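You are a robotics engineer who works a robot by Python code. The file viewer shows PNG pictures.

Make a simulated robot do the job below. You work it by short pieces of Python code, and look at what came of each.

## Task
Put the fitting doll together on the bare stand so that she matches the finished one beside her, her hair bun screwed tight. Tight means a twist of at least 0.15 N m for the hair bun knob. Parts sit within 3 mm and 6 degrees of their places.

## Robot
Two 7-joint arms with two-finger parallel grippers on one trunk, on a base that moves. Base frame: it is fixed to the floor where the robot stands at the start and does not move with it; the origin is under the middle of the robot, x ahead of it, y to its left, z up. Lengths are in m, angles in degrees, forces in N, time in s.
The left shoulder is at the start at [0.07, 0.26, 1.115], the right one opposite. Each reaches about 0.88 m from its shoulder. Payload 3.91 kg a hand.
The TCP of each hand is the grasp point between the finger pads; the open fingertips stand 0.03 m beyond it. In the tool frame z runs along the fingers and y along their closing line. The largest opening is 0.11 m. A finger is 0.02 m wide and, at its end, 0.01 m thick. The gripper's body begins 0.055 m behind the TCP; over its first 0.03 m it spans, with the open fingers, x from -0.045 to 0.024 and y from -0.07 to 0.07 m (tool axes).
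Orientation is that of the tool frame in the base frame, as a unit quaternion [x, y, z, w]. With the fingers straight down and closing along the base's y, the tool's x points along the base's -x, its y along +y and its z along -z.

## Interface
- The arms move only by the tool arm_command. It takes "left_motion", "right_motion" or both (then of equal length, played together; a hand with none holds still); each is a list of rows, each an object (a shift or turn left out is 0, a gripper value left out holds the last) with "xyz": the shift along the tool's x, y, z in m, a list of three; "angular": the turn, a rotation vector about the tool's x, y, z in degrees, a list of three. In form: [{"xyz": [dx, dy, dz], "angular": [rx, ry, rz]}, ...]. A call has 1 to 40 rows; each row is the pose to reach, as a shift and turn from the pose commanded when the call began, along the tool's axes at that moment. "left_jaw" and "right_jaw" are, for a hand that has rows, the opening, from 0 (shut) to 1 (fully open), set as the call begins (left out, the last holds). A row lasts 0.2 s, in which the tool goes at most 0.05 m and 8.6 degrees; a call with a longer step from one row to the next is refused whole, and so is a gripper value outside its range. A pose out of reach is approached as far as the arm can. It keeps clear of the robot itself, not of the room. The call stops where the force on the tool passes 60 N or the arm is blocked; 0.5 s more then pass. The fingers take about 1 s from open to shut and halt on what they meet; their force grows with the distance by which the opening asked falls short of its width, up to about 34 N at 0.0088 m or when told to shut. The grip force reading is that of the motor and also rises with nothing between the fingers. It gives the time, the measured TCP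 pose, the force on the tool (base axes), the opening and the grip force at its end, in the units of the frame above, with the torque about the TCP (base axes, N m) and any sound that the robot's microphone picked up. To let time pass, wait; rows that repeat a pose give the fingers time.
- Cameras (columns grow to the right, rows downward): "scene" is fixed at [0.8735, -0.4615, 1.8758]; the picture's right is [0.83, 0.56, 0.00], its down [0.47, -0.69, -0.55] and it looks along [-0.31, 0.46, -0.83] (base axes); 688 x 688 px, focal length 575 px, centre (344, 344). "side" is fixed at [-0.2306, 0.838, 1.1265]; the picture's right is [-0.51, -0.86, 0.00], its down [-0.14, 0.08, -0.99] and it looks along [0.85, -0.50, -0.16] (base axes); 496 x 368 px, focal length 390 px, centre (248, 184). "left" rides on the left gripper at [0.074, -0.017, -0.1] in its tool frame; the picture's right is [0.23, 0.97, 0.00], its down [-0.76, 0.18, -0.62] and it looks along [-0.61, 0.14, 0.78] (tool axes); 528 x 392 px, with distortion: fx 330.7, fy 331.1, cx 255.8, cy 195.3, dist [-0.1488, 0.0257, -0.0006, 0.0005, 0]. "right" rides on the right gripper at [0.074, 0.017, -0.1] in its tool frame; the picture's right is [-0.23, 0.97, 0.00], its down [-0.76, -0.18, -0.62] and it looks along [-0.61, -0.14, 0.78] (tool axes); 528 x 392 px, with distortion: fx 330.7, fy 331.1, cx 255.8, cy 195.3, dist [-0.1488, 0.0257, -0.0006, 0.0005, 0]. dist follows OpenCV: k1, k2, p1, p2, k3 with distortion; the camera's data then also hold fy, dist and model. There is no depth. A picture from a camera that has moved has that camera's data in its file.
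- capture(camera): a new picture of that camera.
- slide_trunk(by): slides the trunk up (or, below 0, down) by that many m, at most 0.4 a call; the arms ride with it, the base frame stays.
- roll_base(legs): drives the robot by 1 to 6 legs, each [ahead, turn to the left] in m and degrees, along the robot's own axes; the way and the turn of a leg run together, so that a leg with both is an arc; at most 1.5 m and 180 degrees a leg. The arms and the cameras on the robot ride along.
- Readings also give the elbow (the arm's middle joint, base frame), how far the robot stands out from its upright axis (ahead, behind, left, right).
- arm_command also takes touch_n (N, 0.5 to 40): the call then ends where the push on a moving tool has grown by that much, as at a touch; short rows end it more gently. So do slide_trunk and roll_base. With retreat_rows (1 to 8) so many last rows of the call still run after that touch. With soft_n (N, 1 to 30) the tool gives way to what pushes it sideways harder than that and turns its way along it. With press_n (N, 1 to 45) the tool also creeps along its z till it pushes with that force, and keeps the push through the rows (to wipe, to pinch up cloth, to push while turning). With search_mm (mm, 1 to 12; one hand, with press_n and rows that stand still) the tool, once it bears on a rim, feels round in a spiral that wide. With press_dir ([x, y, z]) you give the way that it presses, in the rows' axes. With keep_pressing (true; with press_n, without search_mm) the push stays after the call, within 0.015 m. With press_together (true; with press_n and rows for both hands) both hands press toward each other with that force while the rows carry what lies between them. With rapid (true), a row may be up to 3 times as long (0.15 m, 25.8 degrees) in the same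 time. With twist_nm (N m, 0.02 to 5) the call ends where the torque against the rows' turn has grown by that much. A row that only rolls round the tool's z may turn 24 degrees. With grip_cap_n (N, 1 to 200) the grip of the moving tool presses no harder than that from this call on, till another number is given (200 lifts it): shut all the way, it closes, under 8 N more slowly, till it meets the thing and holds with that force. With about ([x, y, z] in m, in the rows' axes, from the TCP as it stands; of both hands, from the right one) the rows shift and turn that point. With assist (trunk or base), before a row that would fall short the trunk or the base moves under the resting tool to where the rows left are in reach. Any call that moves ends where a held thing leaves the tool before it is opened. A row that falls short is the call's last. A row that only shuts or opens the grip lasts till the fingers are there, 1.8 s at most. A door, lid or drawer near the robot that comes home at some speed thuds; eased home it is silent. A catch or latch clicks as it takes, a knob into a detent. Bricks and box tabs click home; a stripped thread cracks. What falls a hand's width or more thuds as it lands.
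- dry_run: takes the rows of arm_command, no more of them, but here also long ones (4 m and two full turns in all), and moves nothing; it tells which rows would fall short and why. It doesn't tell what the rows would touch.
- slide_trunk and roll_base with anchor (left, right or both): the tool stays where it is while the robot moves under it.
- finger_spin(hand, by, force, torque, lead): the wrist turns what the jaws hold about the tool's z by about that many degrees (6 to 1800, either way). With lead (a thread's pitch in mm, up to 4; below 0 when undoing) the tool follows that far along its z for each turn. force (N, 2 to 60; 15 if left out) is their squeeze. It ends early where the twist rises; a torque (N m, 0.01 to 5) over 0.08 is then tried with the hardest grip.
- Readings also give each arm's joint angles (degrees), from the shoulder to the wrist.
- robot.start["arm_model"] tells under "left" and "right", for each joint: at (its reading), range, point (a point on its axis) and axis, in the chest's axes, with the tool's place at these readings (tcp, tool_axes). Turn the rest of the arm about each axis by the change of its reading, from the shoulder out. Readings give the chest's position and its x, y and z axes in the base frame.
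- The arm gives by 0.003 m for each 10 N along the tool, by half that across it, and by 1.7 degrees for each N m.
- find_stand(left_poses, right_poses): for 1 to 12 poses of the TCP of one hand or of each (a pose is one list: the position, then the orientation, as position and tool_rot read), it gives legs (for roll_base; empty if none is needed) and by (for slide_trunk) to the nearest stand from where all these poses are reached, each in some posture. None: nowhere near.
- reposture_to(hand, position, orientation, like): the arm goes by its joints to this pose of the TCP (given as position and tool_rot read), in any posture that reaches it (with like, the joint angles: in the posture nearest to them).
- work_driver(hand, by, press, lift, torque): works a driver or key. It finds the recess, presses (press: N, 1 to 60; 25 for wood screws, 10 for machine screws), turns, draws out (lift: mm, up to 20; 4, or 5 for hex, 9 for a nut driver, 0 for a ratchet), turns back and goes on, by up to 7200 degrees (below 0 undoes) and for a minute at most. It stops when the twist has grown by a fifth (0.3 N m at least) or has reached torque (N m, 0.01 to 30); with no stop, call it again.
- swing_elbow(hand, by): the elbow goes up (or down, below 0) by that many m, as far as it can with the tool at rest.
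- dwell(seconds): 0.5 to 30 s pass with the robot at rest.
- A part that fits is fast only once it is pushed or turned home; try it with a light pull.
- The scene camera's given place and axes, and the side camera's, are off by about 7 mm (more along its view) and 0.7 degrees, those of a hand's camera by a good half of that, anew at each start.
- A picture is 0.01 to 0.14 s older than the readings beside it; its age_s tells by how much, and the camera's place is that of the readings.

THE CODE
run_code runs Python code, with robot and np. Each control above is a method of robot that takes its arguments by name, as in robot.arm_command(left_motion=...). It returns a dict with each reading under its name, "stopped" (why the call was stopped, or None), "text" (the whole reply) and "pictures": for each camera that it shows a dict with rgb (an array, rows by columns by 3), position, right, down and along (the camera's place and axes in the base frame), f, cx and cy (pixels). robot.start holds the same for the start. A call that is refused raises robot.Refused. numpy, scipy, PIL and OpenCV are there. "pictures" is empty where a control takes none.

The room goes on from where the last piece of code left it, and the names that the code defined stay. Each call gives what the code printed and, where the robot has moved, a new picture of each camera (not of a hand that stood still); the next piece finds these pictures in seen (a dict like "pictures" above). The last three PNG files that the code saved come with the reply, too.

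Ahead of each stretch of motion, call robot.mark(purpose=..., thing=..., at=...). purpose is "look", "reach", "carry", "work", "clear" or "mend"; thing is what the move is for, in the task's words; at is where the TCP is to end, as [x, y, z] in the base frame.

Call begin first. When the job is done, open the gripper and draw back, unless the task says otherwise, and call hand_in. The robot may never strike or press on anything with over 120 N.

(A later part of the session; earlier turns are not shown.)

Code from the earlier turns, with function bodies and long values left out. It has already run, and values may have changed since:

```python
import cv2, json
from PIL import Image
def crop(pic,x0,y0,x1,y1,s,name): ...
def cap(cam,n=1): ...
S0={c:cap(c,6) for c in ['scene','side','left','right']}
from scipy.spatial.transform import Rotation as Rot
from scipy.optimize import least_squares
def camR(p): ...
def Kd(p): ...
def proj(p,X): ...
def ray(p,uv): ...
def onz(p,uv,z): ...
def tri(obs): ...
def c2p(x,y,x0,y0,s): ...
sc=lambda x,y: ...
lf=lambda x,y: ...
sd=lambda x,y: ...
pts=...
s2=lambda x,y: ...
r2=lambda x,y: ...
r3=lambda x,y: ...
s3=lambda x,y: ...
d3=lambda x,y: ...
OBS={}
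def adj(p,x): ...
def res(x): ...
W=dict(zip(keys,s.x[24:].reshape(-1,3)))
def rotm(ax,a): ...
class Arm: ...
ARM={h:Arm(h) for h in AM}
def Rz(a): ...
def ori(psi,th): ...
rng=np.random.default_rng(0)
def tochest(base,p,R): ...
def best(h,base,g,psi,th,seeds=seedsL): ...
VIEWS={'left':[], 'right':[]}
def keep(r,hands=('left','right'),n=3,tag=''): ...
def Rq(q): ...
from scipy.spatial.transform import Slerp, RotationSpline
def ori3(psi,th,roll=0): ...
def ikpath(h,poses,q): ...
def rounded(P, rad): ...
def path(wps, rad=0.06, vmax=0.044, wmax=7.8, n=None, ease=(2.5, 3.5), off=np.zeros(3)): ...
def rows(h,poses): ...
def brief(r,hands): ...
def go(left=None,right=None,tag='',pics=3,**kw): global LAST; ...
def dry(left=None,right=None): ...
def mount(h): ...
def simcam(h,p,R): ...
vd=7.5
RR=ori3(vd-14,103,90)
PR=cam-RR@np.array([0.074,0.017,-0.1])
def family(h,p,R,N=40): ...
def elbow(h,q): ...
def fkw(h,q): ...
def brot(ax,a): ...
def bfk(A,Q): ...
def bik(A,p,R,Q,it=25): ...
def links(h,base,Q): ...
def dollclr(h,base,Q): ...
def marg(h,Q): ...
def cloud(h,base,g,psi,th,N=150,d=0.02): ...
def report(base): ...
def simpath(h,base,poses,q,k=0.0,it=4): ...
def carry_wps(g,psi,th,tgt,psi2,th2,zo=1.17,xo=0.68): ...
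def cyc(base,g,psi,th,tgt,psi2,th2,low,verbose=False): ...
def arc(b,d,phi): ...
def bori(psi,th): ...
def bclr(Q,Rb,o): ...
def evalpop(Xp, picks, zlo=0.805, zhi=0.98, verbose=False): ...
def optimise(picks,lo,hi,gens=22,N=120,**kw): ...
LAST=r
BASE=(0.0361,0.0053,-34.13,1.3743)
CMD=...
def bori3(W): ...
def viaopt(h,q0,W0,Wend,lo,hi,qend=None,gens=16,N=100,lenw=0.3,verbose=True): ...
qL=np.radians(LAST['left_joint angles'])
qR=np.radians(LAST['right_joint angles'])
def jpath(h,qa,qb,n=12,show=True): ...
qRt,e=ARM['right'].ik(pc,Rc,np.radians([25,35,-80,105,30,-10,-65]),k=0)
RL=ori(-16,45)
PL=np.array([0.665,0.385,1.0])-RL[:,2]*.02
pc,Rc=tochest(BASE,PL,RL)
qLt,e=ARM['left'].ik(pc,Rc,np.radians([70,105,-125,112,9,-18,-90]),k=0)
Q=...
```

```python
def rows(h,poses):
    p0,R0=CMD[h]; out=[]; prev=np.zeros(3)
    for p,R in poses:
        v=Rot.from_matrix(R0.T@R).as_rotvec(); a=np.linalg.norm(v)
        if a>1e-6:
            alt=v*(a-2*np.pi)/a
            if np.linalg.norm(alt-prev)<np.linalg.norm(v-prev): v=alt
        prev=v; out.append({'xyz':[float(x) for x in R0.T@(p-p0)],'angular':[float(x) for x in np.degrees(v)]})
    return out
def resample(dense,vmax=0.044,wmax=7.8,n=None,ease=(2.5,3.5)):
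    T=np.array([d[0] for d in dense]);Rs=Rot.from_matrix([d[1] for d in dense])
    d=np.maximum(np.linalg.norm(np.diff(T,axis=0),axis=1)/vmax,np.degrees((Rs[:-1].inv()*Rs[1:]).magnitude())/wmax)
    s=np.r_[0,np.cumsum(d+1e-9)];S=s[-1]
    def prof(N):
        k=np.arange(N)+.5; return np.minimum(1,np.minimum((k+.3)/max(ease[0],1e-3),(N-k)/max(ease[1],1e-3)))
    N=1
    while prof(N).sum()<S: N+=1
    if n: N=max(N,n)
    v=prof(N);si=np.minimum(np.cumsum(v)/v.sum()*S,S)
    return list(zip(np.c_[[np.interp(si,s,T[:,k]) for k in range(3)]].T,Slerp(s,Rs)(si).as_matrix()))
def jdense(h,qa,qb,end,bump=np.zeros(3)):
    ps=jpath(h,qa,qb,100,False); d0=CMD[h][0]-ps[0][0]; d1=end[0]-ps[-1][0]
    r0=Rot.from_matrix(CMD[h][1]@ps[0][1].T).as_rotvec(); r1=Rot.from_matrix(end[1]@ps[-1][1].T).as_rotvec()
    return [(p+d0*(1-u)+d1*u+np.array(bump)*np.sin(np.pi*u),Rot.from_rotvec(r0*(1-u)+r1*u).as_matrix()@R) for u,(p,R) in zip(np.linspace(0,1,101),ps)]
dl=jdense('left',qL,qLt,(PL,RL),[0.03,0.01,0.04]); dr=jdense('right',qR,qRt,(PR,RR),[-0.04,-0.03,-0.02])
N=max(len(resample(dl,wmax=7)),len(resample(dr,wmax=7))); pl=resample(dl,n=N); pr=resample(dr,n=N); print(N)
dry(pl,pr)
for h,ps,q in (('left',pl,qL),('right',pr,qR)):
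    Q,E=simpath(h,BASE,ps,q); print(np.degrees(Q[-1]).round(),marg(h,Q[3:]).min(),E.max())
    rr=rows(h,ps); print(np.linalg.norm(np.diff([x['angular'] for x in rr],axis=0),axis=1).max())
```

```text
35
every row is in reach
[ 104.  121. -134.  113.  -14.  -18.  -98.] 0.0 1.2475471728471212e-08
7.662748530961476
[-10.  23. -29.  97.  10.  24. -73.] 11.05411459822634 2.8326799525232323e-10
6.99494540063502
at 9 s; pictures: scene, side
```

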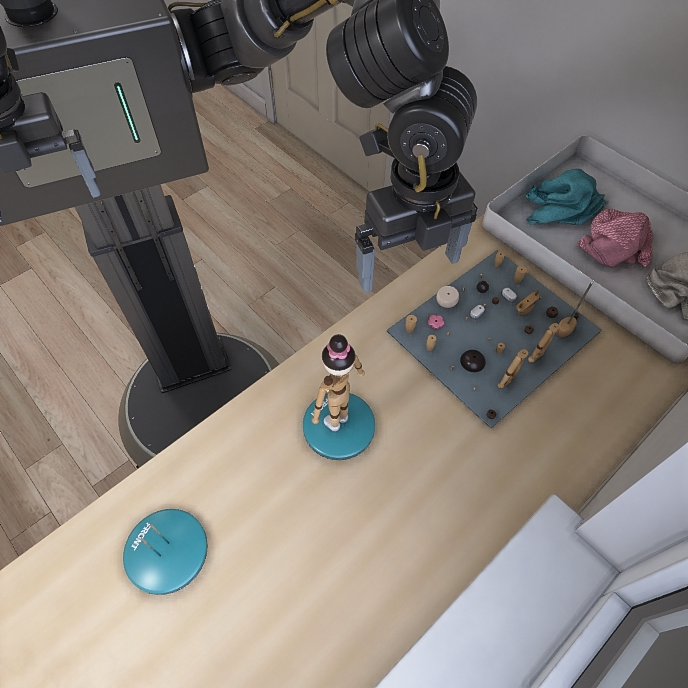

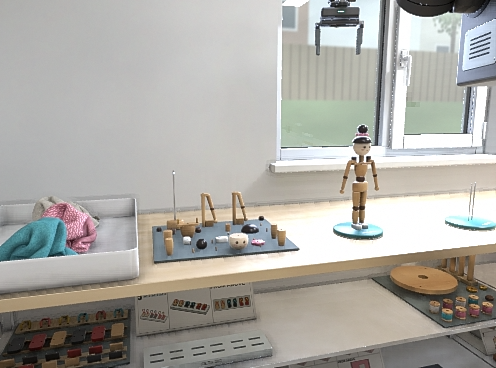

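```python
RR=ori3(vd-19,96,90); cam=np.array([0.4675-0.25*np.cos(np.radians(vd)),-0.428-0.25*np.sin(np.radians(vd)),0.935]); PR=cam-RR@np.array([0.074,0.017,-0.1])
print(PR, proj(simcam('right',PR,RR),[[.4675,-.428,z] for z in (0.797,0.85,0.92,0.96,1.0,1.095,1.15)]).round().tolist())
RL=ori(-16,45); PL=np.array([0.638,0.39,0.975])-RL[:,2]*.02
pc,Rc=tochest(BASE,PR,RR); qRt,e=ARM['right'].ik(pc,Rc,qRt,k=0)
pc,Rc=tochest(BASE,PL,RL); qLt,e=ARM['left'].ik(pc,Rc,qLt,k=0)
dl=jdense('left',qL,qLt,(PL,RL),[0.04,0.02,0.05]); dr=jdense('right',qR,qRt,(PR,RR),[-0.04,-0.03,-0.02])
N=max(len(resample(dl,wmax=7)),len(resample(dr,wmax=7))); pl=resample(dl,n=N); pr=resample(dr,n=N); print(N)
t=robot.dry_run(left_motion=rows('left',pl),right_motion=rows('right',pr))['text']; print(t)
if 'every row' in t:
    PATHS=[('left',qL,pl),('right',qR,pr)]
    robot.mark(purpose='reach',thing='first shoe',at=PL.tolist())
    r=go(pl,pr,tag='hover0',left_jaw=0.6,pics=6); print(r['text'])
    for h,q,ps in PATHS: print(np.degrees(simpath(h,BASE,ps,q)[0][-1]).round())
```

```text
[ 0.3301 -0.4076  0.9624] [[512.0, 43.0], [438.0, 52.0], [337.0, 67.0], [282.0, 76.0], [229.0, 86.0], [121.0, 109.0], [70.0, 122.0]]
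36
every row is in reach
t 17.1 stopped None
left pos [0.6244, 0.3953, 0.9886] -cmd mm [-0.   1.4 -0.5] rot err [-0.1   0.02  0.03] F [-1.0, -0.4, 0.2] T [0.03, -0.01, 0.01] grip 0.0656 0.0 j [56.7, 103.9, -128.0, 112.2, 26.8, -19.2, -89.9]
right pos [0.3289, -0.4059, 0.9621] -cmd mm [-1.2  1.7 -0.3] rot err [ 0.16  0.11 -0.1 ] F [0.1, 0.4, -0.5] T [-0.01, 0.0, -0.02] grip 0.1099 0.1 j [-6.7, 26.7, -39.7, 100.7, 23.2, 11.4, -70.7]
  >> left joints allow a turn about the tool's z of: [80.0, -270.0] | right joints allow a turn about the tool's z of: [270.0, -110.0]
time_s: 17.1
left_position: [0.6244, 0.3953, 0.9886]
left_tool_rot: [0.915, -0.128, 0.379, 0.054]
left_wrist_force: [-1.0, -0.4, 0.2]
left_ft_torque: [0.03, -0.01, 0.01]
left_grip_width: 0.0656
left_gripper_force: 0.0
left_joint angles: [56.7, 103.9, -128.0, 112.2, 26.8, -19.2, -89.9]
left_elbow: [0.3946, 0.5296, 1.3976]
right_position: [0.3289, -0.4059, 0.9621]
right_tool_rot: [0.423, -0.52, 0.575, -0.47]
right_wrist_force: [0.1, 0.4, -0.5]
right_ft_torque: [-0.01, 0.0, -0.02]
right_grip_width: 0.1099
right_gripper_force: 0.1
right_joint angles: [-6.7, 26.7, -39.7, 100.7, 23.2, 11.4, -70.7]
right_elbow: [-0.1525, -0.3651, 1.0261]
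left joints allow a turn about the tool's z of: [80.0, -270.0]
right joints allow a turn about the tool's z of: [270.0, -110.0]
trunk travel left (down, up): [-0.885, 0.055]
robot x, y, heading: [0.0331, 0.0037, -34.0]
stands out: [0.51, 0.284, 0.702, 0.493]
chest position: [0.0356, 0.0053, 1.374]
chest axes: [[0.8278, -0.561, -0.0002], [0.561, 0.8278, -0.0001], [0.0002, 0.0, 1.0]]
[  99.  120. -141.  113.   -3.  -18. -101.]
[-10.  23. -31. 100.  15.  12. -74.]
at 17 s; pictures: scene, right, left, side
```

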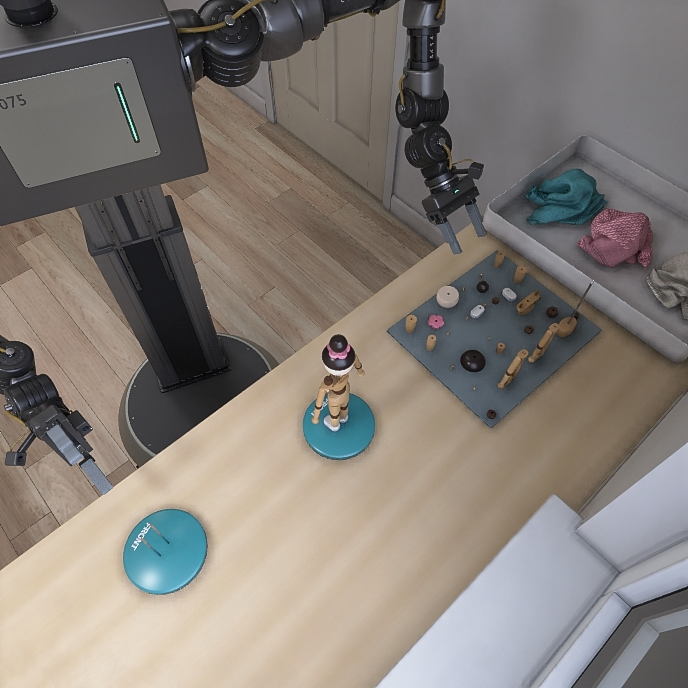

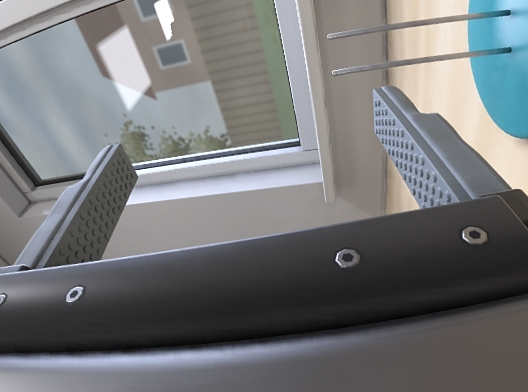

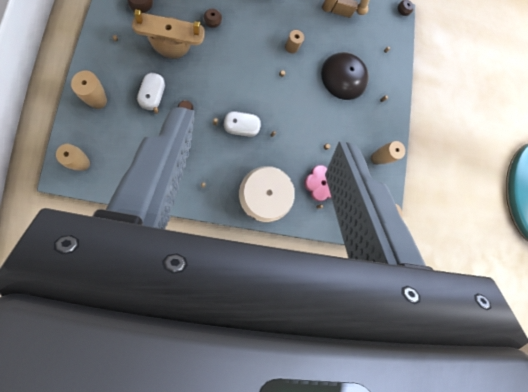

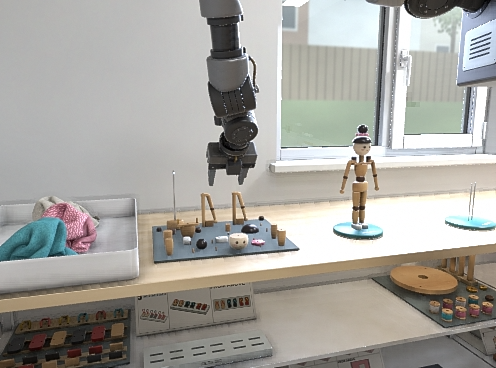

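```python
crop(VIEWS['left'][-1],30,0,290,230,5,'a.png')
crop(VIEWS['left'][-1],230,0,430,230,5,'b.png')
crop(VIEWS['right'][-1],310,0,528,100,6,'c.png')
for p in VIEWS['left']: print(p['tag'],p['position'],p['tcp'],Rq(p['q']).T@(p['position']-p['tcp']))
```

```text
start [0.4847 0.3259 1.1914] [0.5573 0.3423 1.0905] [ 0.0726 -0.0164 -0.1009]
trunk [0.4847 0.327  1.3618] [0.5582 0.3427 1.2604] [ 0.0737 -0.0157 -0.1013]
base [ 0.6565 -0.1354  1.3617] [ 0.7212 -0.1744  1.2611] [ 0.0736 -0.0171 -0.1006]
base2 [0.6204 0.0003 1.3597] [ 0.6911 -0.0259  1.2595] [ 0.0734 -0.0181 -0.1   ]
trunk2 [0.6203 0.0044 1.4505] [ 0.6905 -0.0245  1.3504] [ 0.0745 -0.0156 -0.0999]
hover0 [0.6096 0.4175 1.1126] [0.6244 0.3953 0.9886] [ 0.0733 -0.017  -0.1021]
at 17 s; pictures: a.png, b.png, c.png
```

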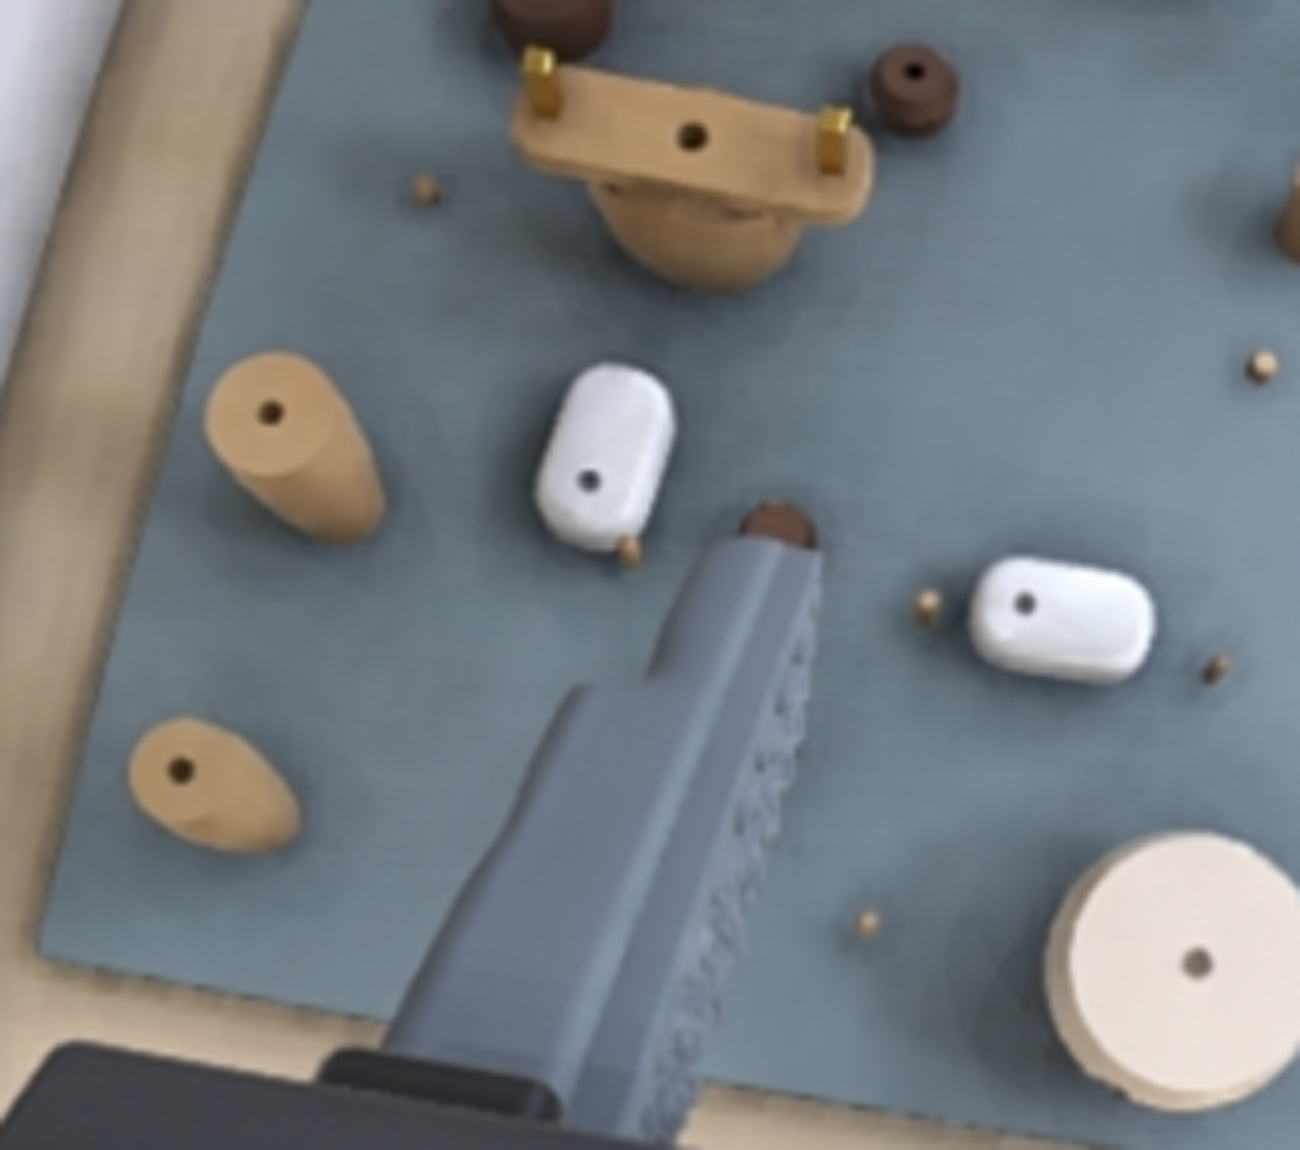

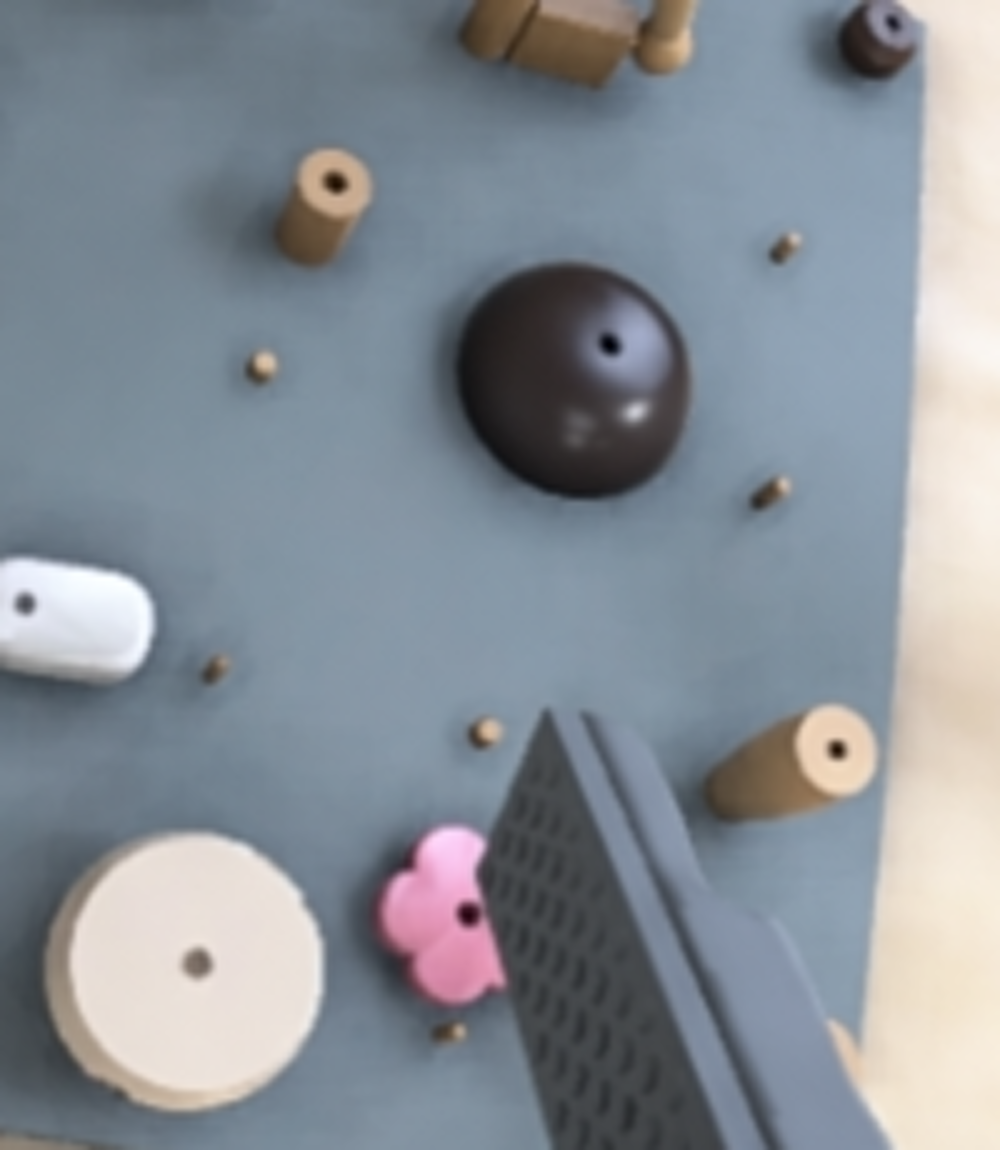

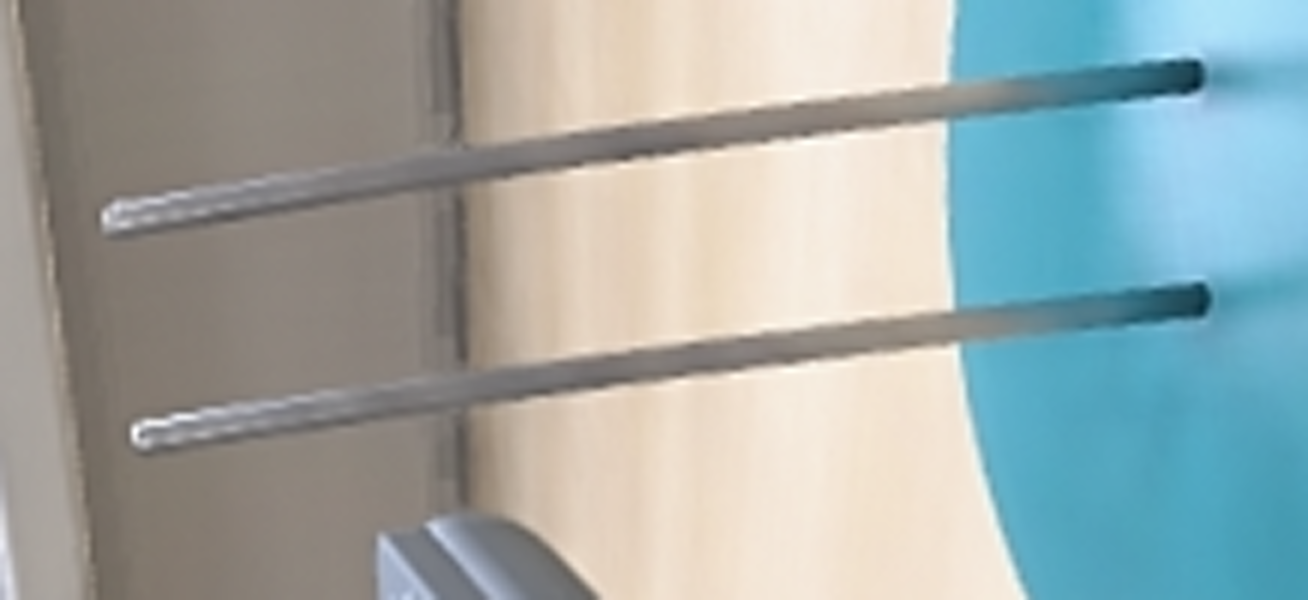

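```python
from scipy import ndimage as ndi
def gray(p): return p['rgbf']@np.array([.3,.5,.2])
def dot(p,uv,r=2.5,search=3,ch=None):
    g=gray(p) if ch is None else p['rgbf'][...,ch]
    u,v=np.round(uv).astype(int); H,Wd=g.shape; m=int(np.ceil(r*1.7))+search+1
    if u<m or v<m or u>=Wd-m or v>=H-m: return None
    sub=g[v-m:v+m+1,u-m:u+m+1]; resp=ndi.gaussian_filter(sub,r*.55)-ndi.gaussian_filter(sub,r*1.0)
    w=resp[m-search:m+search+1,m-search:m+search+1]; j,i=np.unravel_index(np.argmin(w),w.shape); c=np.array([u+i-search,v+j-search],float)
    yy,xx=np.mgrid[v-m:v+m+1,u-m:u+m+1]
    from scipy.special import erf
    sel=np.hypot(xx-c[0],yy-c[1])<r*1.35+1.2
    x=xx[sel];y=yy[sel];z=sub[sel]
    def f(a):
        d=np.hypot(x-a[0],y-a[1]); s=.5+.5*erf((d-a[2])/a[3]); bg=a[4]+a[6]*(x-c[0])+a[7]*(y-c[1])
        return np.r_[bg*s+a[5]*(1-s)-z,(a[3]-1.1)*10,a[6]*1.5,a[7]*1.5]
    s=least_squares(f,[c[0],c[1],r,1.1,np.percentile(z,80),z.min(),0,0])
    return np.r_[s.x[:3],s.x[4]-s.x[5]]
holes=['thighA','shinA','flower','head','hair','neck','shoeA','shoeB','chest','thighB','shinB','kneeA','kneeB','waist']
VL=VIEWS['left']; LO={}  # (view index, name) -> pixel
def sheet(items,name,s=10,hw=9):
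    tiles=[]
    for p,uv,lab in items:
        M=np.array([[s,0,-(uv[0]-hw)*s],[0,s,-(uv[1]-hw)*s]],float); t=cv2.warpAffine(p['rgb'],M,(2*hw*s,2*hw*s),flags=cv2.INTER_CUBIC)
        cv2.drawMarker(t,(hw*s,hw*s),(0,255,0),cv2.MARKER_CROSS,10,1); cv2.putText(t,lab,(2,12),0,.42,(255,0,0),1); tiles.append(t)
    nc=min(8,len(tiles))
    while len(tiles)%nc: tiles.append(np.zeros_like(tiles[0]))
    Image.fromarray(np.vstack([np.hstack(tiles[i:i+nc]) for i in range(0,len(tiles),nc)])).save(name)
l2=lambda x,y:c2p(x,y,130,0,4); h1=lambda x,y:c2p(x,y,30,0,5); h2=lambda x,y:c2p(x,y,230,0,5)
man={0:{k:lf(*pts[k][1]) for k in holes if pts[k][1] and k!='shinB'},
1:dict(thighA=l2(227,98),shinA=l2(164,246),flower=l2(350,205),head=l2(504,242),hair=l2(204,448),neck=l2(316,545),shoeA=l2(510,403),shoeB=l2(665,503),chest=l2(585,622),thighB=l2(775,567),shinB=l2(861,452),kneeA=l2(479,627),waist=l2(609,699)),
5:dict(shinA=h2(837,749),flower=h2(469,913),head=h2(198,962),hair=h2(610,343),neck=h2(336,181),shoeA=h1(1025,603),shoeB=h1(589,481),chest=h1(692,136),thighB=h1(271,412),shinB=h1(181,770),kneeA=h1(915,71))}
it=[]
for vi,d in man.items():
    for k,uv in d.items():
        z=dot(VL[vi],uv,r={0:1.9,1:1.4,5:2.4}[vi],search=1); LO[vi,k]=z[:2]; it.append((VL[vi],z[:2],f'{vi}{k} {z[2]:.1f}'))
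sheet(it,'a.png',8)
```

```text
at 17 s; pictures: a.png
```

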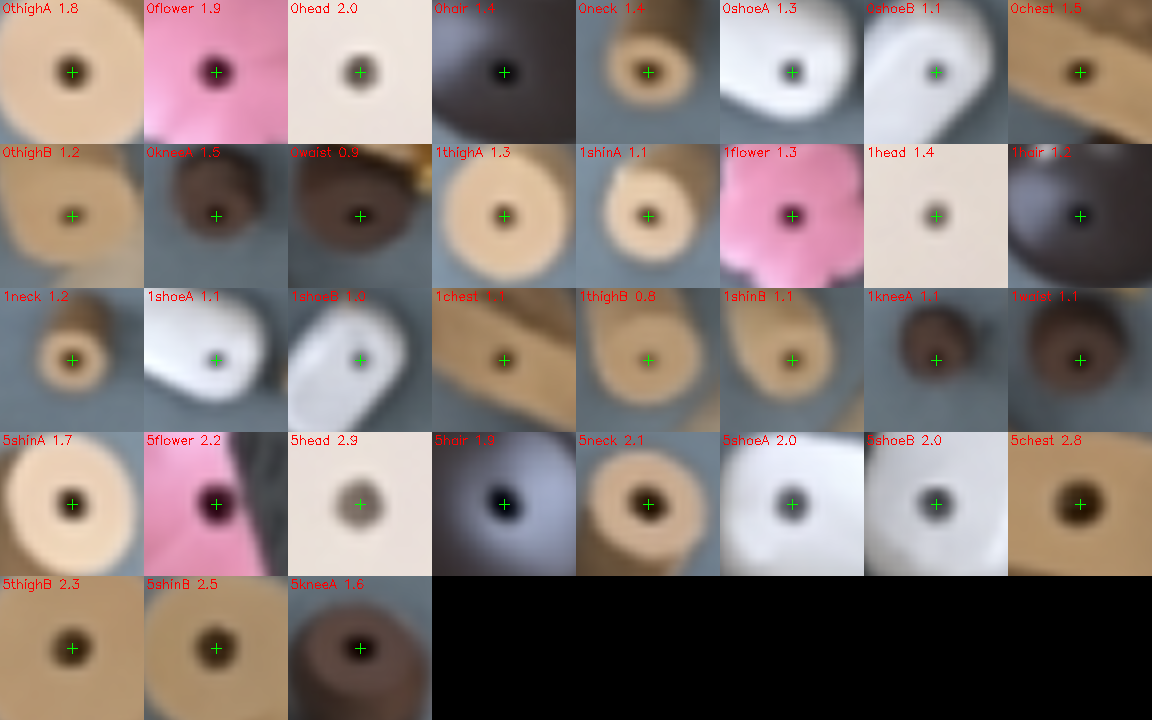

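```python
def gcrop(p,x0,y0,x1,y1,s,gam=1.0,step=10):
    im=(255*(np.clip(p['rgbf'][y0:y1,x0:x1],0,255)/255)**gam).astype(np.uint8)
    c=cv2.resize(im,None,fx=s,fy=s,interpolation=cv2.INTER_CUBIC)
    for x in range((x0//step+1)*step,x1,step):
        X=int((x-x0+.5)*s); cv2.line(c,(X,0),(X,8),(255,0,0),1); cv2.putText(c,str(x),(X-12,20),0,.4,(255,0,0),1)
    for y in range((y0//step+1)*step,y1,step):
        Y=int((y-y0+.5)*s); cv2.line(c,(0,Y),(8,Y),(255,0,0),1); cv2.putText(c,str(y),(10,Y+4),0,.4,(255,0,0),1)
    return c
def save(im,n): Image.fromarray(im).save(n)
save(np.hstack([gcrop(VL[2],100,90,160,160,10,.7),gcrop(VL[2],355,140,415,210,10,.7)]),'a.png')
save(np.hstack([gcrop(VL[5],150,95,210,165,10,.7),gcrop(VL[5],315,130,375,200,10,.7)]),'b.png')
for vi in (2,5):
    p=VL[vi]; R=Rq(p['q']); w=p['grip']/2; c=simcam('left',np.zeros(3),np.eye(3))
    print(proj(c,[[x,y,.03] for y in (-w,w) for x in (.01,-.01)]).round(1).tolist())
```

```text
[[133.8, 102.9], [133.0, 143.2], [374.9, 153.5], [357.7, 186.9]]
[[185.3, 112.7], [180.7, 152.2], [330.9, 143.4], [316.3, 178.5]]
at 17 s; pictures: a.png, b.png
```

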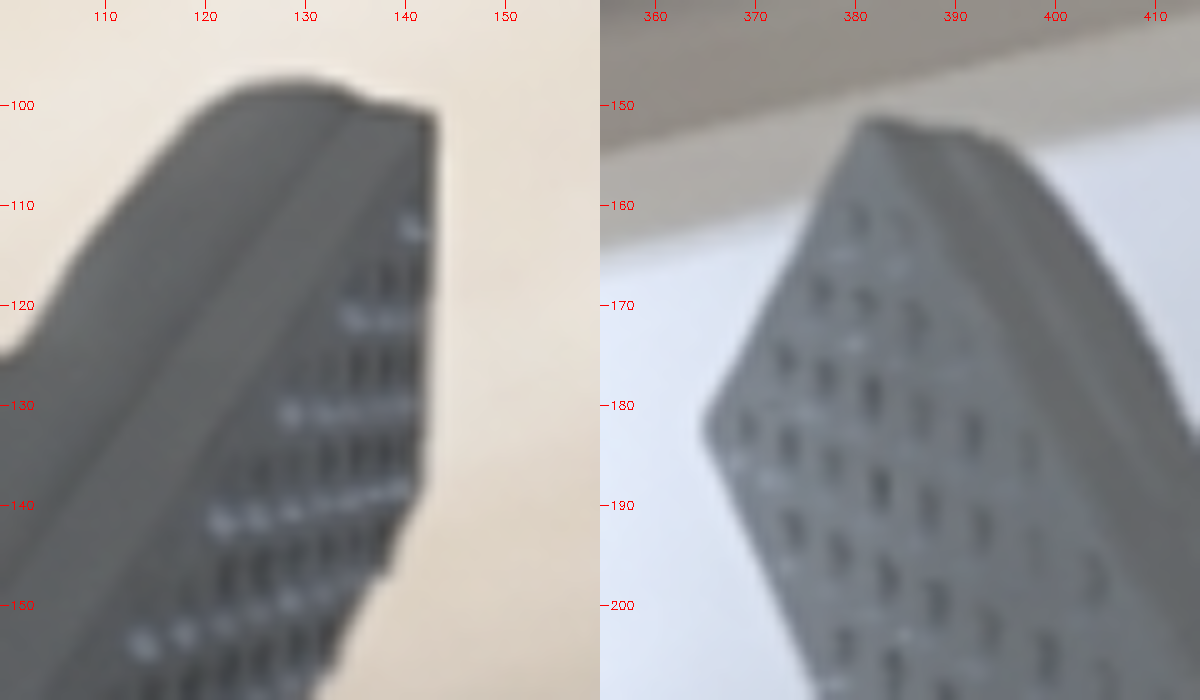

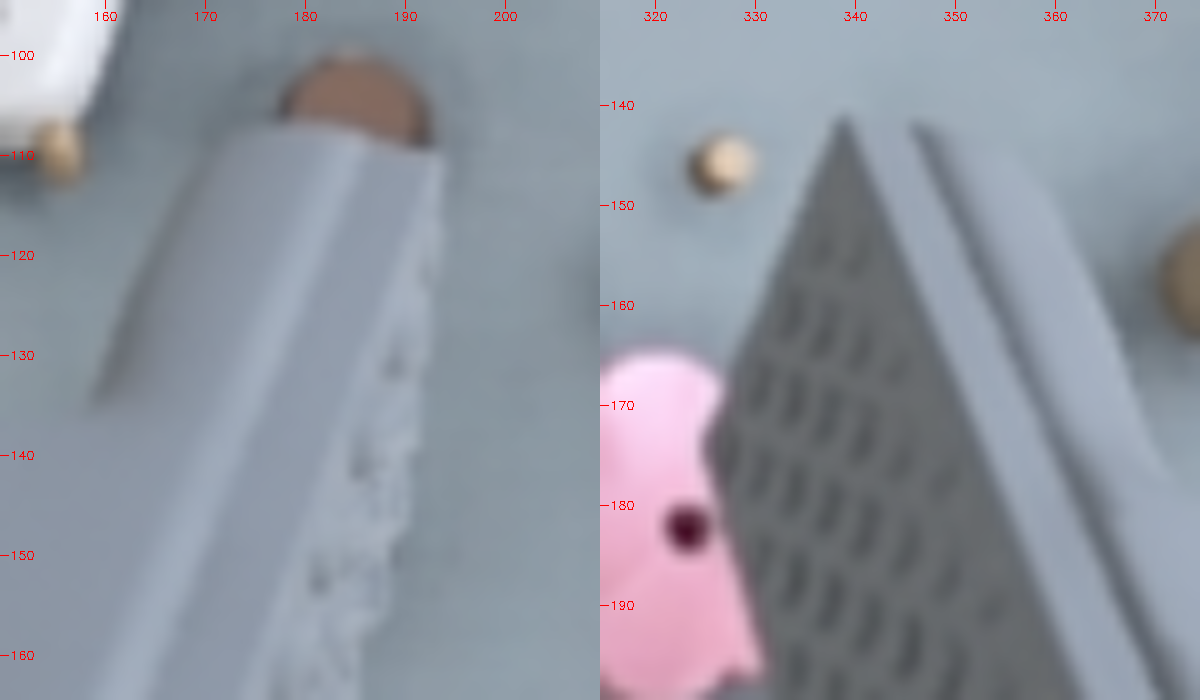

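```python
FING=[(0.1099,-1,1,(143.2,100.7)),(0.1099,-1,-1,(141.8,138.5)),(0.1099,1,1,(380.8,151.0)),(0.1099,1,-1,(364.6,182.5)),(0.0656,-1,1,(194,109.7)),(0.0656,1,1,(338.7,140.6)),(0.0656,1,-1,(324.6,174))]
# nominal mounts (mean over readings)
def nommount(h):
    ts=[Rq(p['q']).T@(p['position']-p['tcp']) for p in VIEWS[h]]; Rs=Rot.from_matrix([Rq(p['q']).T@camR(p) for p in VIEWS[h]]).mean()
    return np.mean(ts,0),Rs.as_matrix()
NM={h:nommount(h) for h in VIEWS}; print(NM)
def toolpose(h,p):
    # best reading of the tool's pose: mean of the TCP reading and the one behind the camera's data
    t,Rc=NM[h]; R=camR(p)@Rc.T; u,_,vt=np.linalg.svd(R); R=u@vt
    return 0.5*(p['tcp']+p['position']-R@t),R
def mkcam(h,p,R,m):
    t,Rc=NM[h]; q={k:VIEWS[h][0][k] for k in ('f','fy','cx','cy','dist')}
    q['position']=p+R@(t+m[:3]); q['right'],q['down'],q['along']=(R@Rot.from_rotvec(m[3:6]).as_matrix()@Rc).T; return q
OB=[]  # (camera key, point, pixel, sigma)
for (vi,k),uv in LO.items(): OB.append((('left',vi),k,uv,0.12 if k not in('hair','waist','kneeA') else 0.25))
for k,o in OBS.items():
    for c,uv in o:
        if c in('scene','side'): OB.append(((c,0),k,uv,0.4))
        elif c=='right': OB.append((('right',0),k,uv,0.4))
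        elif (0,k) not in LO: OB.append((('left',0),k,uv,0.4))
OB+=[(('left',1),'matB',l2(949,393),.4),(('left',5),'matB',h1(38,953),.4),(('left',5),'matC',h2(925,24),.5),(('left',1),'bun',l2(657,384),.3),(('left',1),'capA',l2(600,457),.5)]
r4=lambda x,y:c2p(x,y,310,0,6)
OB+=[(('right',5),'rodRt',r4(102,219),.5),(('right',5),'rodLt',r4(132,436),.5),(('right',5),'rodRb',r4(1196,74),.5),(('right',5),'rodLb',r4(1203,299),.5)]
from scipy.sparse import lil_matrix
def bundle(OB,Winit,extra=None):
    vk=sorted({o[0] for o in OB}); names=sorted({o[1] for o in OB}); nv=len(vk)
    tp={k:toolpose(k[0],VIEWS[k[0]][k[1]]) for k in vk if k[0] in VIEWS}
    byv={k:[o for o in OB if o[0]==k] for k in vk}
    idx={k:np.array([names.index(o[1]) for o in byv[k]]) for k in vk}; uvs={k:np.array([o[2] for o in byv[k]]) for k in vk}; sg={k:np.array([o[3] for o in byv[k]]) for k in vk}
    def unpack(x):
        M={'left':x[:6],'right':x[6:12]}; C={};TP={}
        for i,k in enumerate(vk):
            d=x[15+6*i:21+6*i]
            if k[0] in VIEWS:
                TP[k]=(tp[k][0]+d[:3],Rot.from_rotvec(d[3:]).as_matrix()@tp[k][1]); C[k]=mkcam(k[0],*TP[k],M[k[0]])
            else: C[k]=adj(S0[k[0]],d)
        return M,C,TP,x[15+6*nv:].reshape(-1,3)
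    def res(x):
        M,C,TP,X=unpack(x); r=[x[:3]/.003,x[3:6]/.005,x[6:9]/.003,x[9:12]/.005,x[12:15]/np.array([.001,.0005,.0003])]
        for i,k in enumerate(vk):
            r.append(((proj(C[k],X[idx[k]])-uvs[k])/sg[k][:,None]).ravel()); d=x[15+6*i:21+6*i]
            r+=[d[:3]/.0007,d[3:]/.0012] if k[0] in VIEWS else [d[:3]/.005,d[3:]/.008]
        c=mkcam('left',np.zeros(3),np.eye(3),M['left'])
        r.append(((proj(c,[[sx*(.01+x[12]),sy*(w/2+x[14]),.03+x[13]] for w,sy,sx,_ in FING])-np.array([f[3] for f in FING]))/.4).ravel())
        D=dict(zip(names,X)); zz=np.array([D[k][2] for k in ['matA','matB','matC','matD']]); r.append((zz-zz.mean())/.0003)
        for a,b in [('rodLb','rodLt'),('rodRb','rodRt')]: r.append((D[a][:2]-D[b][:2])/.0002); 
        r.append(np.array([D[a][2]-D[b][2] for a,b in (('rodLb','rodRb'),('rodLt','rodRt'),('shoeA','shoeB'),('thighA','thighB'),('kneeA','kneeB'))])/.0002)
        if extra: r.append(extra(D))
        return np.concatenate(r)
    s=least_squares(res,np.r_[np.zeros(15+6*nv),np.ravel([Winit[k] for k in names])],loss='soft_l1',f_scale=2,x_scale=0.001,max_nfev=40)
    M,C,TP,X=unpack(s.x); cov=np.linalg.inv(s.jac.T@s.jac); sd_=np.sqrt(np.diag(cov))
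    print('rms',np.sqrt(np.mean(s.fun**2)).round(2),'mountL',s.x[:6],'+-',sd_[:6],'\nmountR',s.x[6:12],'finger',s.x[12:15])
    for i,k in enumerate(vk): print(k,(s.x[15+6*i:18+6*i]*1000).round(1),np.degrees(s.x[18+6*i:21+6*i]).round(2),'px rms',np.sqrt(np.mean((proj(C[k],X[idx[k]])-uvs[k])**2)).round(2))
    return M,C,TP,dict(zip(names,X))
MT,CAM,TP,W1=bundle(OB,W)
for k,v in W1.items(): print(k,v)
```

```text
{'left': (array([ 0.0735, -0.0167, -0.1008]), array([[ 0.2279, -0.7616, -0.6066],
       [ 0.9737,  0.1783,  0.1419],
       [ 0.0001, -0.623 ,  0.7822]])), 'right': (array([ 0.0748,  0.018 , -0.1   ]), array([[-0.2277, -0.7624, -0.6057],
       [ 0.9737, -0.1772, -0.143 ],
       [ 0.0017, -0.6223,  0.7828]]))}
rms 0.52 mountL [-0.0008 -0.0044 -0.0021 -0.0036  0.0006  0.0003] +- [0.0004 0.0003 0.0008 0.0012 0.0012 0.0014] 
mountR [-0.0054  0.0064  0.0019  0.0026 -0.0003 -0.0032] finger [-0.0005 -0.0001  0.0004]
('left', 0) [0.1 0.1 0.3] [0.02 0.02 0.  ] px rms 0.11
('left', 1) [ 0.1 -0.3 -0. ] [ 0.   -0.02 -0.03] px rms 0.1
('left', 5) [-0.4 -0.1 -0.2] [-0.01  0.    0.01] px rms 0.07
('right', 0) [-0.1 -0.   0.1] [-0.    0.01 -0.01] px rms 0.22
('right', 5) [ 0.3  0.3 -0.3] [-0.02 -0.01  0.01] px rms 0.25
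('scene', 0) [ 6.4 -1.2  6.3] [-0.55 -0.67 -0.62] px rms 0.22
('side', 0) [-5.8  5.4 -0.3] [ 0.19  0.26 -0.12] px rms 0.19
bun [0.6871 0.441  0.7966]
capA [0.7293 0.4262 0.7914]
chest [0.7973 0.4356 0.827 ]
dbun [ 0.5968 -0.0445  1.0963]
dcapR [ 0.593  -0.0713  1.01  ]
dhandL [0.605  0.0211 0.9124]
dhandR [ 0.5882 -0.1099  0.9117]
flower [0.6413 0.2936 0.7926]
hair [0.76   0.2473 0.8049]
head [0.6342 0.3581 0.8218]
kneeA [0.83   0.3902 0.7988]
kneeB [0.8506 0.1484 0.7988]
matA [0.5573 0.2154 0.7827]
matB [0.6625 0.5787 0.7828]
matC [0.864  0.1247 0.7829]
matD [0.97   0.4886 0.7828]
neck [0.7966 0.3049 0.8072]
rodLb [ 0.4694 -0.4183  0.7921]
rodLt [ 0.4694 -0.4183  0.9175]
rodRb [ 0.4727 -0.4432  0.7921]
rodRt [ 0.4727 -0.4432  0.9175]
rodtip [0.8988 0.437  0.9688]
shinA [0.6634 0.2245 0.827 ]
shinB [0.6844 0.5314 0.8269]
shoeA [0.7106 0.3788 0.7988]
shoeB [0.742  0.4615 0.7988]
thighA [0.6009 0.2427 0.8293]
thighB [0.7468 0.513  0.8293]
waist [0.8554 0.466  0.8004]
at 17 s; pictures: none, as the robot has not moved
```

```python
W=dict(W1); ZM=0.7828
def cam_(h,vi):
    c=dict(CAM[h,vi]) if (h,vi) in CAM else mkcam(h,*toolpose(h,VIEWS[h][vi]),MT[h]); c['rgb']=VIEWS[h][vi]['rgb']; c['rgbf']=VIEWS[h][vi]['rgbf']; return c
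def plane(c,o,ex,ey,wx,wy,ppm=10000,gam=1.0,grid=0.01):
    # picture of the plane through o: right = ex, up = ey
    nx,ny=int(wx*ppm),int(wy*ppm); a,b=np.meshgrid((np.arange(nx)-nx/2)/ppm,-(np.arange(ny)-ny/2)/ppm)
    uv=proj(c,np.array(o)+a.reshape(-1,1)*np.array(ex)+b.reshape(-1,1)*np.array(ey)).astype(np.float32).reshape(ny,nx,2)
    im=cv2.remap(c['rgbf'].astype(np.float32),uv[...,0],uv[...,1],cv2.INTER_CUBIC); im=(255*(np.clip(im,0,255)/255)**gam).astype(np.uint8)
    if grid:
        for i in range(-int(wx/2/grid),int(wx/2/grid)+1):
            for j in range(-int(wy/2/grid),int(wy/2/grid)+1):
                cv2.drawMarker(im,(int(nx/2+i*grid*ppm),int(ny/2+j*grid*ppm)),(255,0,0) if (i or j) else (0,255,0),cv2.MARKER_CROSS,7,1)
    return im
def top(c,o,psi,wx=.07,wy=.07,**k):
    a=np.radians(psi); return plane(c,o,[np.sin(a),-np.cos(a),0],[np.cos(a),np.sin(a),0],wx,wy,**k)
pg={'pA_heel':(lf(684,607),l2(550,415),h1(930,600)),'pA_toe':(lf(531,533),l2(431,353),h1(1219,661)),'pB':(lf(826,676),l2(659,473),h1(626,546)),'p1':(lf(785,457),l2(625,291),h1(868,920)),'p2':(lf(370,447),l2(310,286),h2(487,731)),'p3':(lf(446,676),l2(363,474),h2(263,363)),'p4':(lf(848,857),l2(683,634),h1(425,185)),'p5':(lf(452,279),l2(376,154),h2(456,1030))}
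PEG={}
for k,o in pg.items():
    X,e=tri([(cam_('left',vi),uv) for vi,uv in zip((0,1,5),o)]); PEG[k]=X; print(k,X,e)
for k,o in {'p6':((0,lf(933,539)),(1,l2(739,357))),'p7':((1,l2(123,361)),(5,h2(779,486))),'p8':((1,l2(78,477)),(5,h2(792,239)))}.items():
    X,e=tri([(cam_('left',vi),uv) for vi,uv in o]); PEG[k]=X; print(k,X,e)
save(np.vstack([np.hstack([top(cam_('left',vi),W[k]-[0,0,.004],-16,.06,.06,ppm=7000) for vi in (0,1,5)]) for k in ('shoeA','shoeB')]),'a.png')
```

```text
pA_heel [0.7132 0.3976 0.7954] [array([-0. ,  0.3]), array([-0.3, -0. ]), array([-0.4,  0.5])]
pA_toe [0.6975 0.3399 0.7934] [array([-0.2,  0. ]), array([0.1, 0.1]), array([-0.1,  0.2])]
pB [0.73   0.4556 0.7937] [array([-0.1, -0.1]), array([0.2, 0. ]), array([ 0.2, -0.1])]
p1 [0.6512 0.4156 0.7933] [array([ 0., -0.]), array([-0.2,  0.2]), array([-0.2,  0.4])]
p2 [0.6801 0.2824 0.7892] [array([-0.1,  0.1]), array([ 0.1, -0.1]), array([-0. , -0.1])]
p3 [0.7642 0.3206 0.7892] [array([-0.1, -0.1]), array([0.1, 0.1]), array([0.1, 0.1])]
p4 [0.8118 0.4927 0.7942] [array([0., 0.]), array([-0.1, -0.1]), array([-0.3, -0.1])]
p5 [0.6177 0.3004 0.7944] [array([-0. ,  0.3]), array([-0.1, -0.2]), array([-0.1,  0.1])]
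p6 [0.666  0.4723 0.7978] [array([ 0.1, -0. ]), array([-0.1,  0. ])]
p7 [0.7305 0.2049 0.7939] [array([-0.1,  0.3]), array([-0.1,  0.5])]
p8 [0.7929 0.1875 0.7929] [array([-0. ,  0.2]), array([-0. ,  0.3])]
at 17 s; pictures: a.png
```

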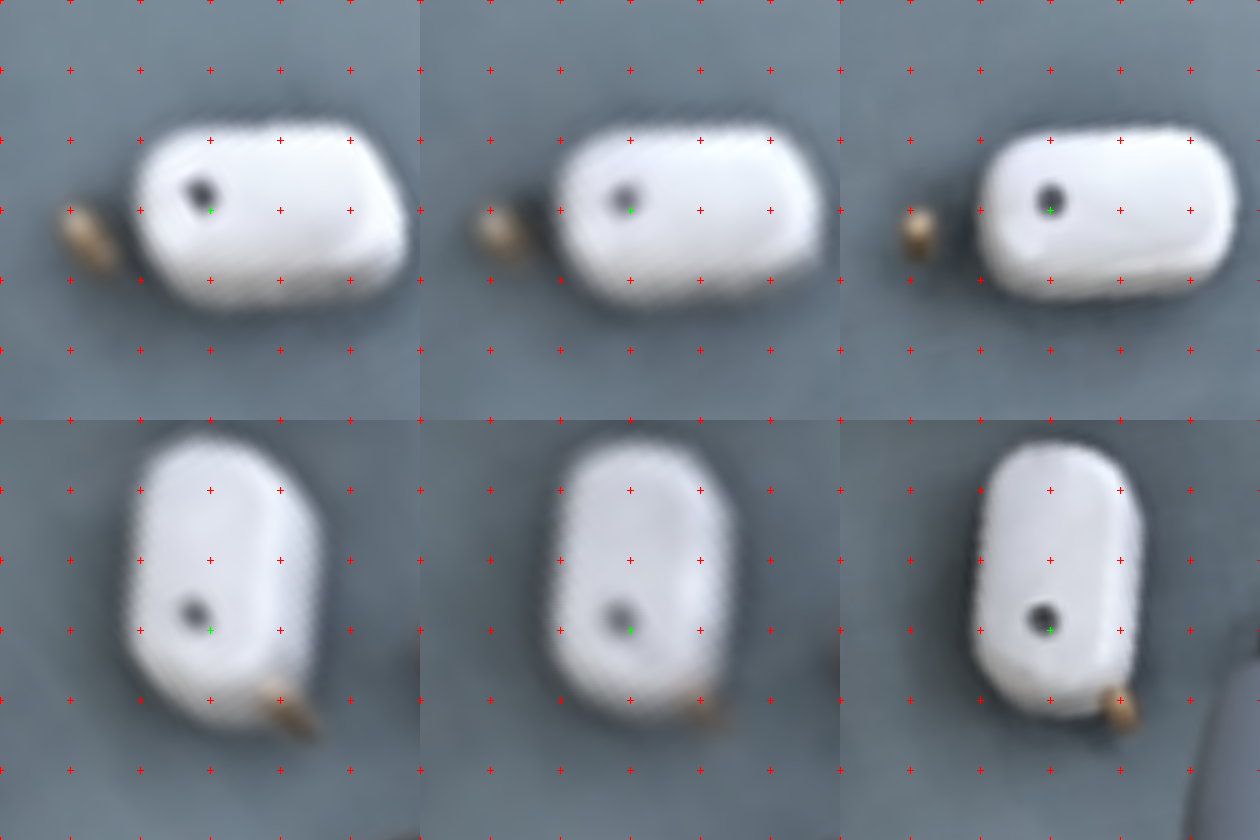

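```python
def gboxes(w,h='left'):
    B=[((-.024,-.056,-.10),(.024,.056,-.055)),((-.045,-.019,-.10),(-.024,.019,-.062))]
    for s in (-1,1):
        for z0,z1,t in ((0,.03,.010),(-.045,0,.015),(-.062,-.045,.016)):
            a,b=sorted((s*w/2,s*(w/2+t))); B.append(((-.01,a,z0),(.01,b,z1)))
    y=-.0205 if h=='left' else .0235
    B.append(((.06,y-.018,-.13),(.097,y+.018,-.094)))
    B.append(((-.036,-.036,-.15),(.036,.036,-.10)))
    return B
def drawbox(im,c,p,R,B,x0,y0,s,col=(0,255,0)):
    for lo_,hi_ in B:
        V=np.array([[(lo_,hi_)[i>>k&1][k] for k in range(3)] for i in range(8)]); uv=(proj(c,p+V@R.T)-[x0,y0]+.5)*s
        for i in range(8):
            for k in range(3):
                if not i>>k&1: cv2.line(im,tuple(uv[i].astype(int)),tuple(uv[i|1<<k].astype(int)),col,1,cv2.LINE_AA)
    return im
ims=[]
for cn,h,box,s in (('scene','left',(380,110,480,240),7),('scene','right',(135,185,245,305),7)):
    c=dict(CAM[cn,0]); im=gcrop(S0[cn],*box,s,.6); ims.append(drawbox(im,c,*TP[h,0],gboxes(.11,h),box[0],box[1],s))
save(ims[0],'a.png');save(ims[1],'b.png')
im=gcrop(S0['side'],222,60,302,155,9,.6); save(drawbox(im,CAM['side',0],*TP['left',0],gboxes(.11),222,60,9),'c.png')
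```

```text
at 17 s; pictures: a.png, b.png, c.png
```

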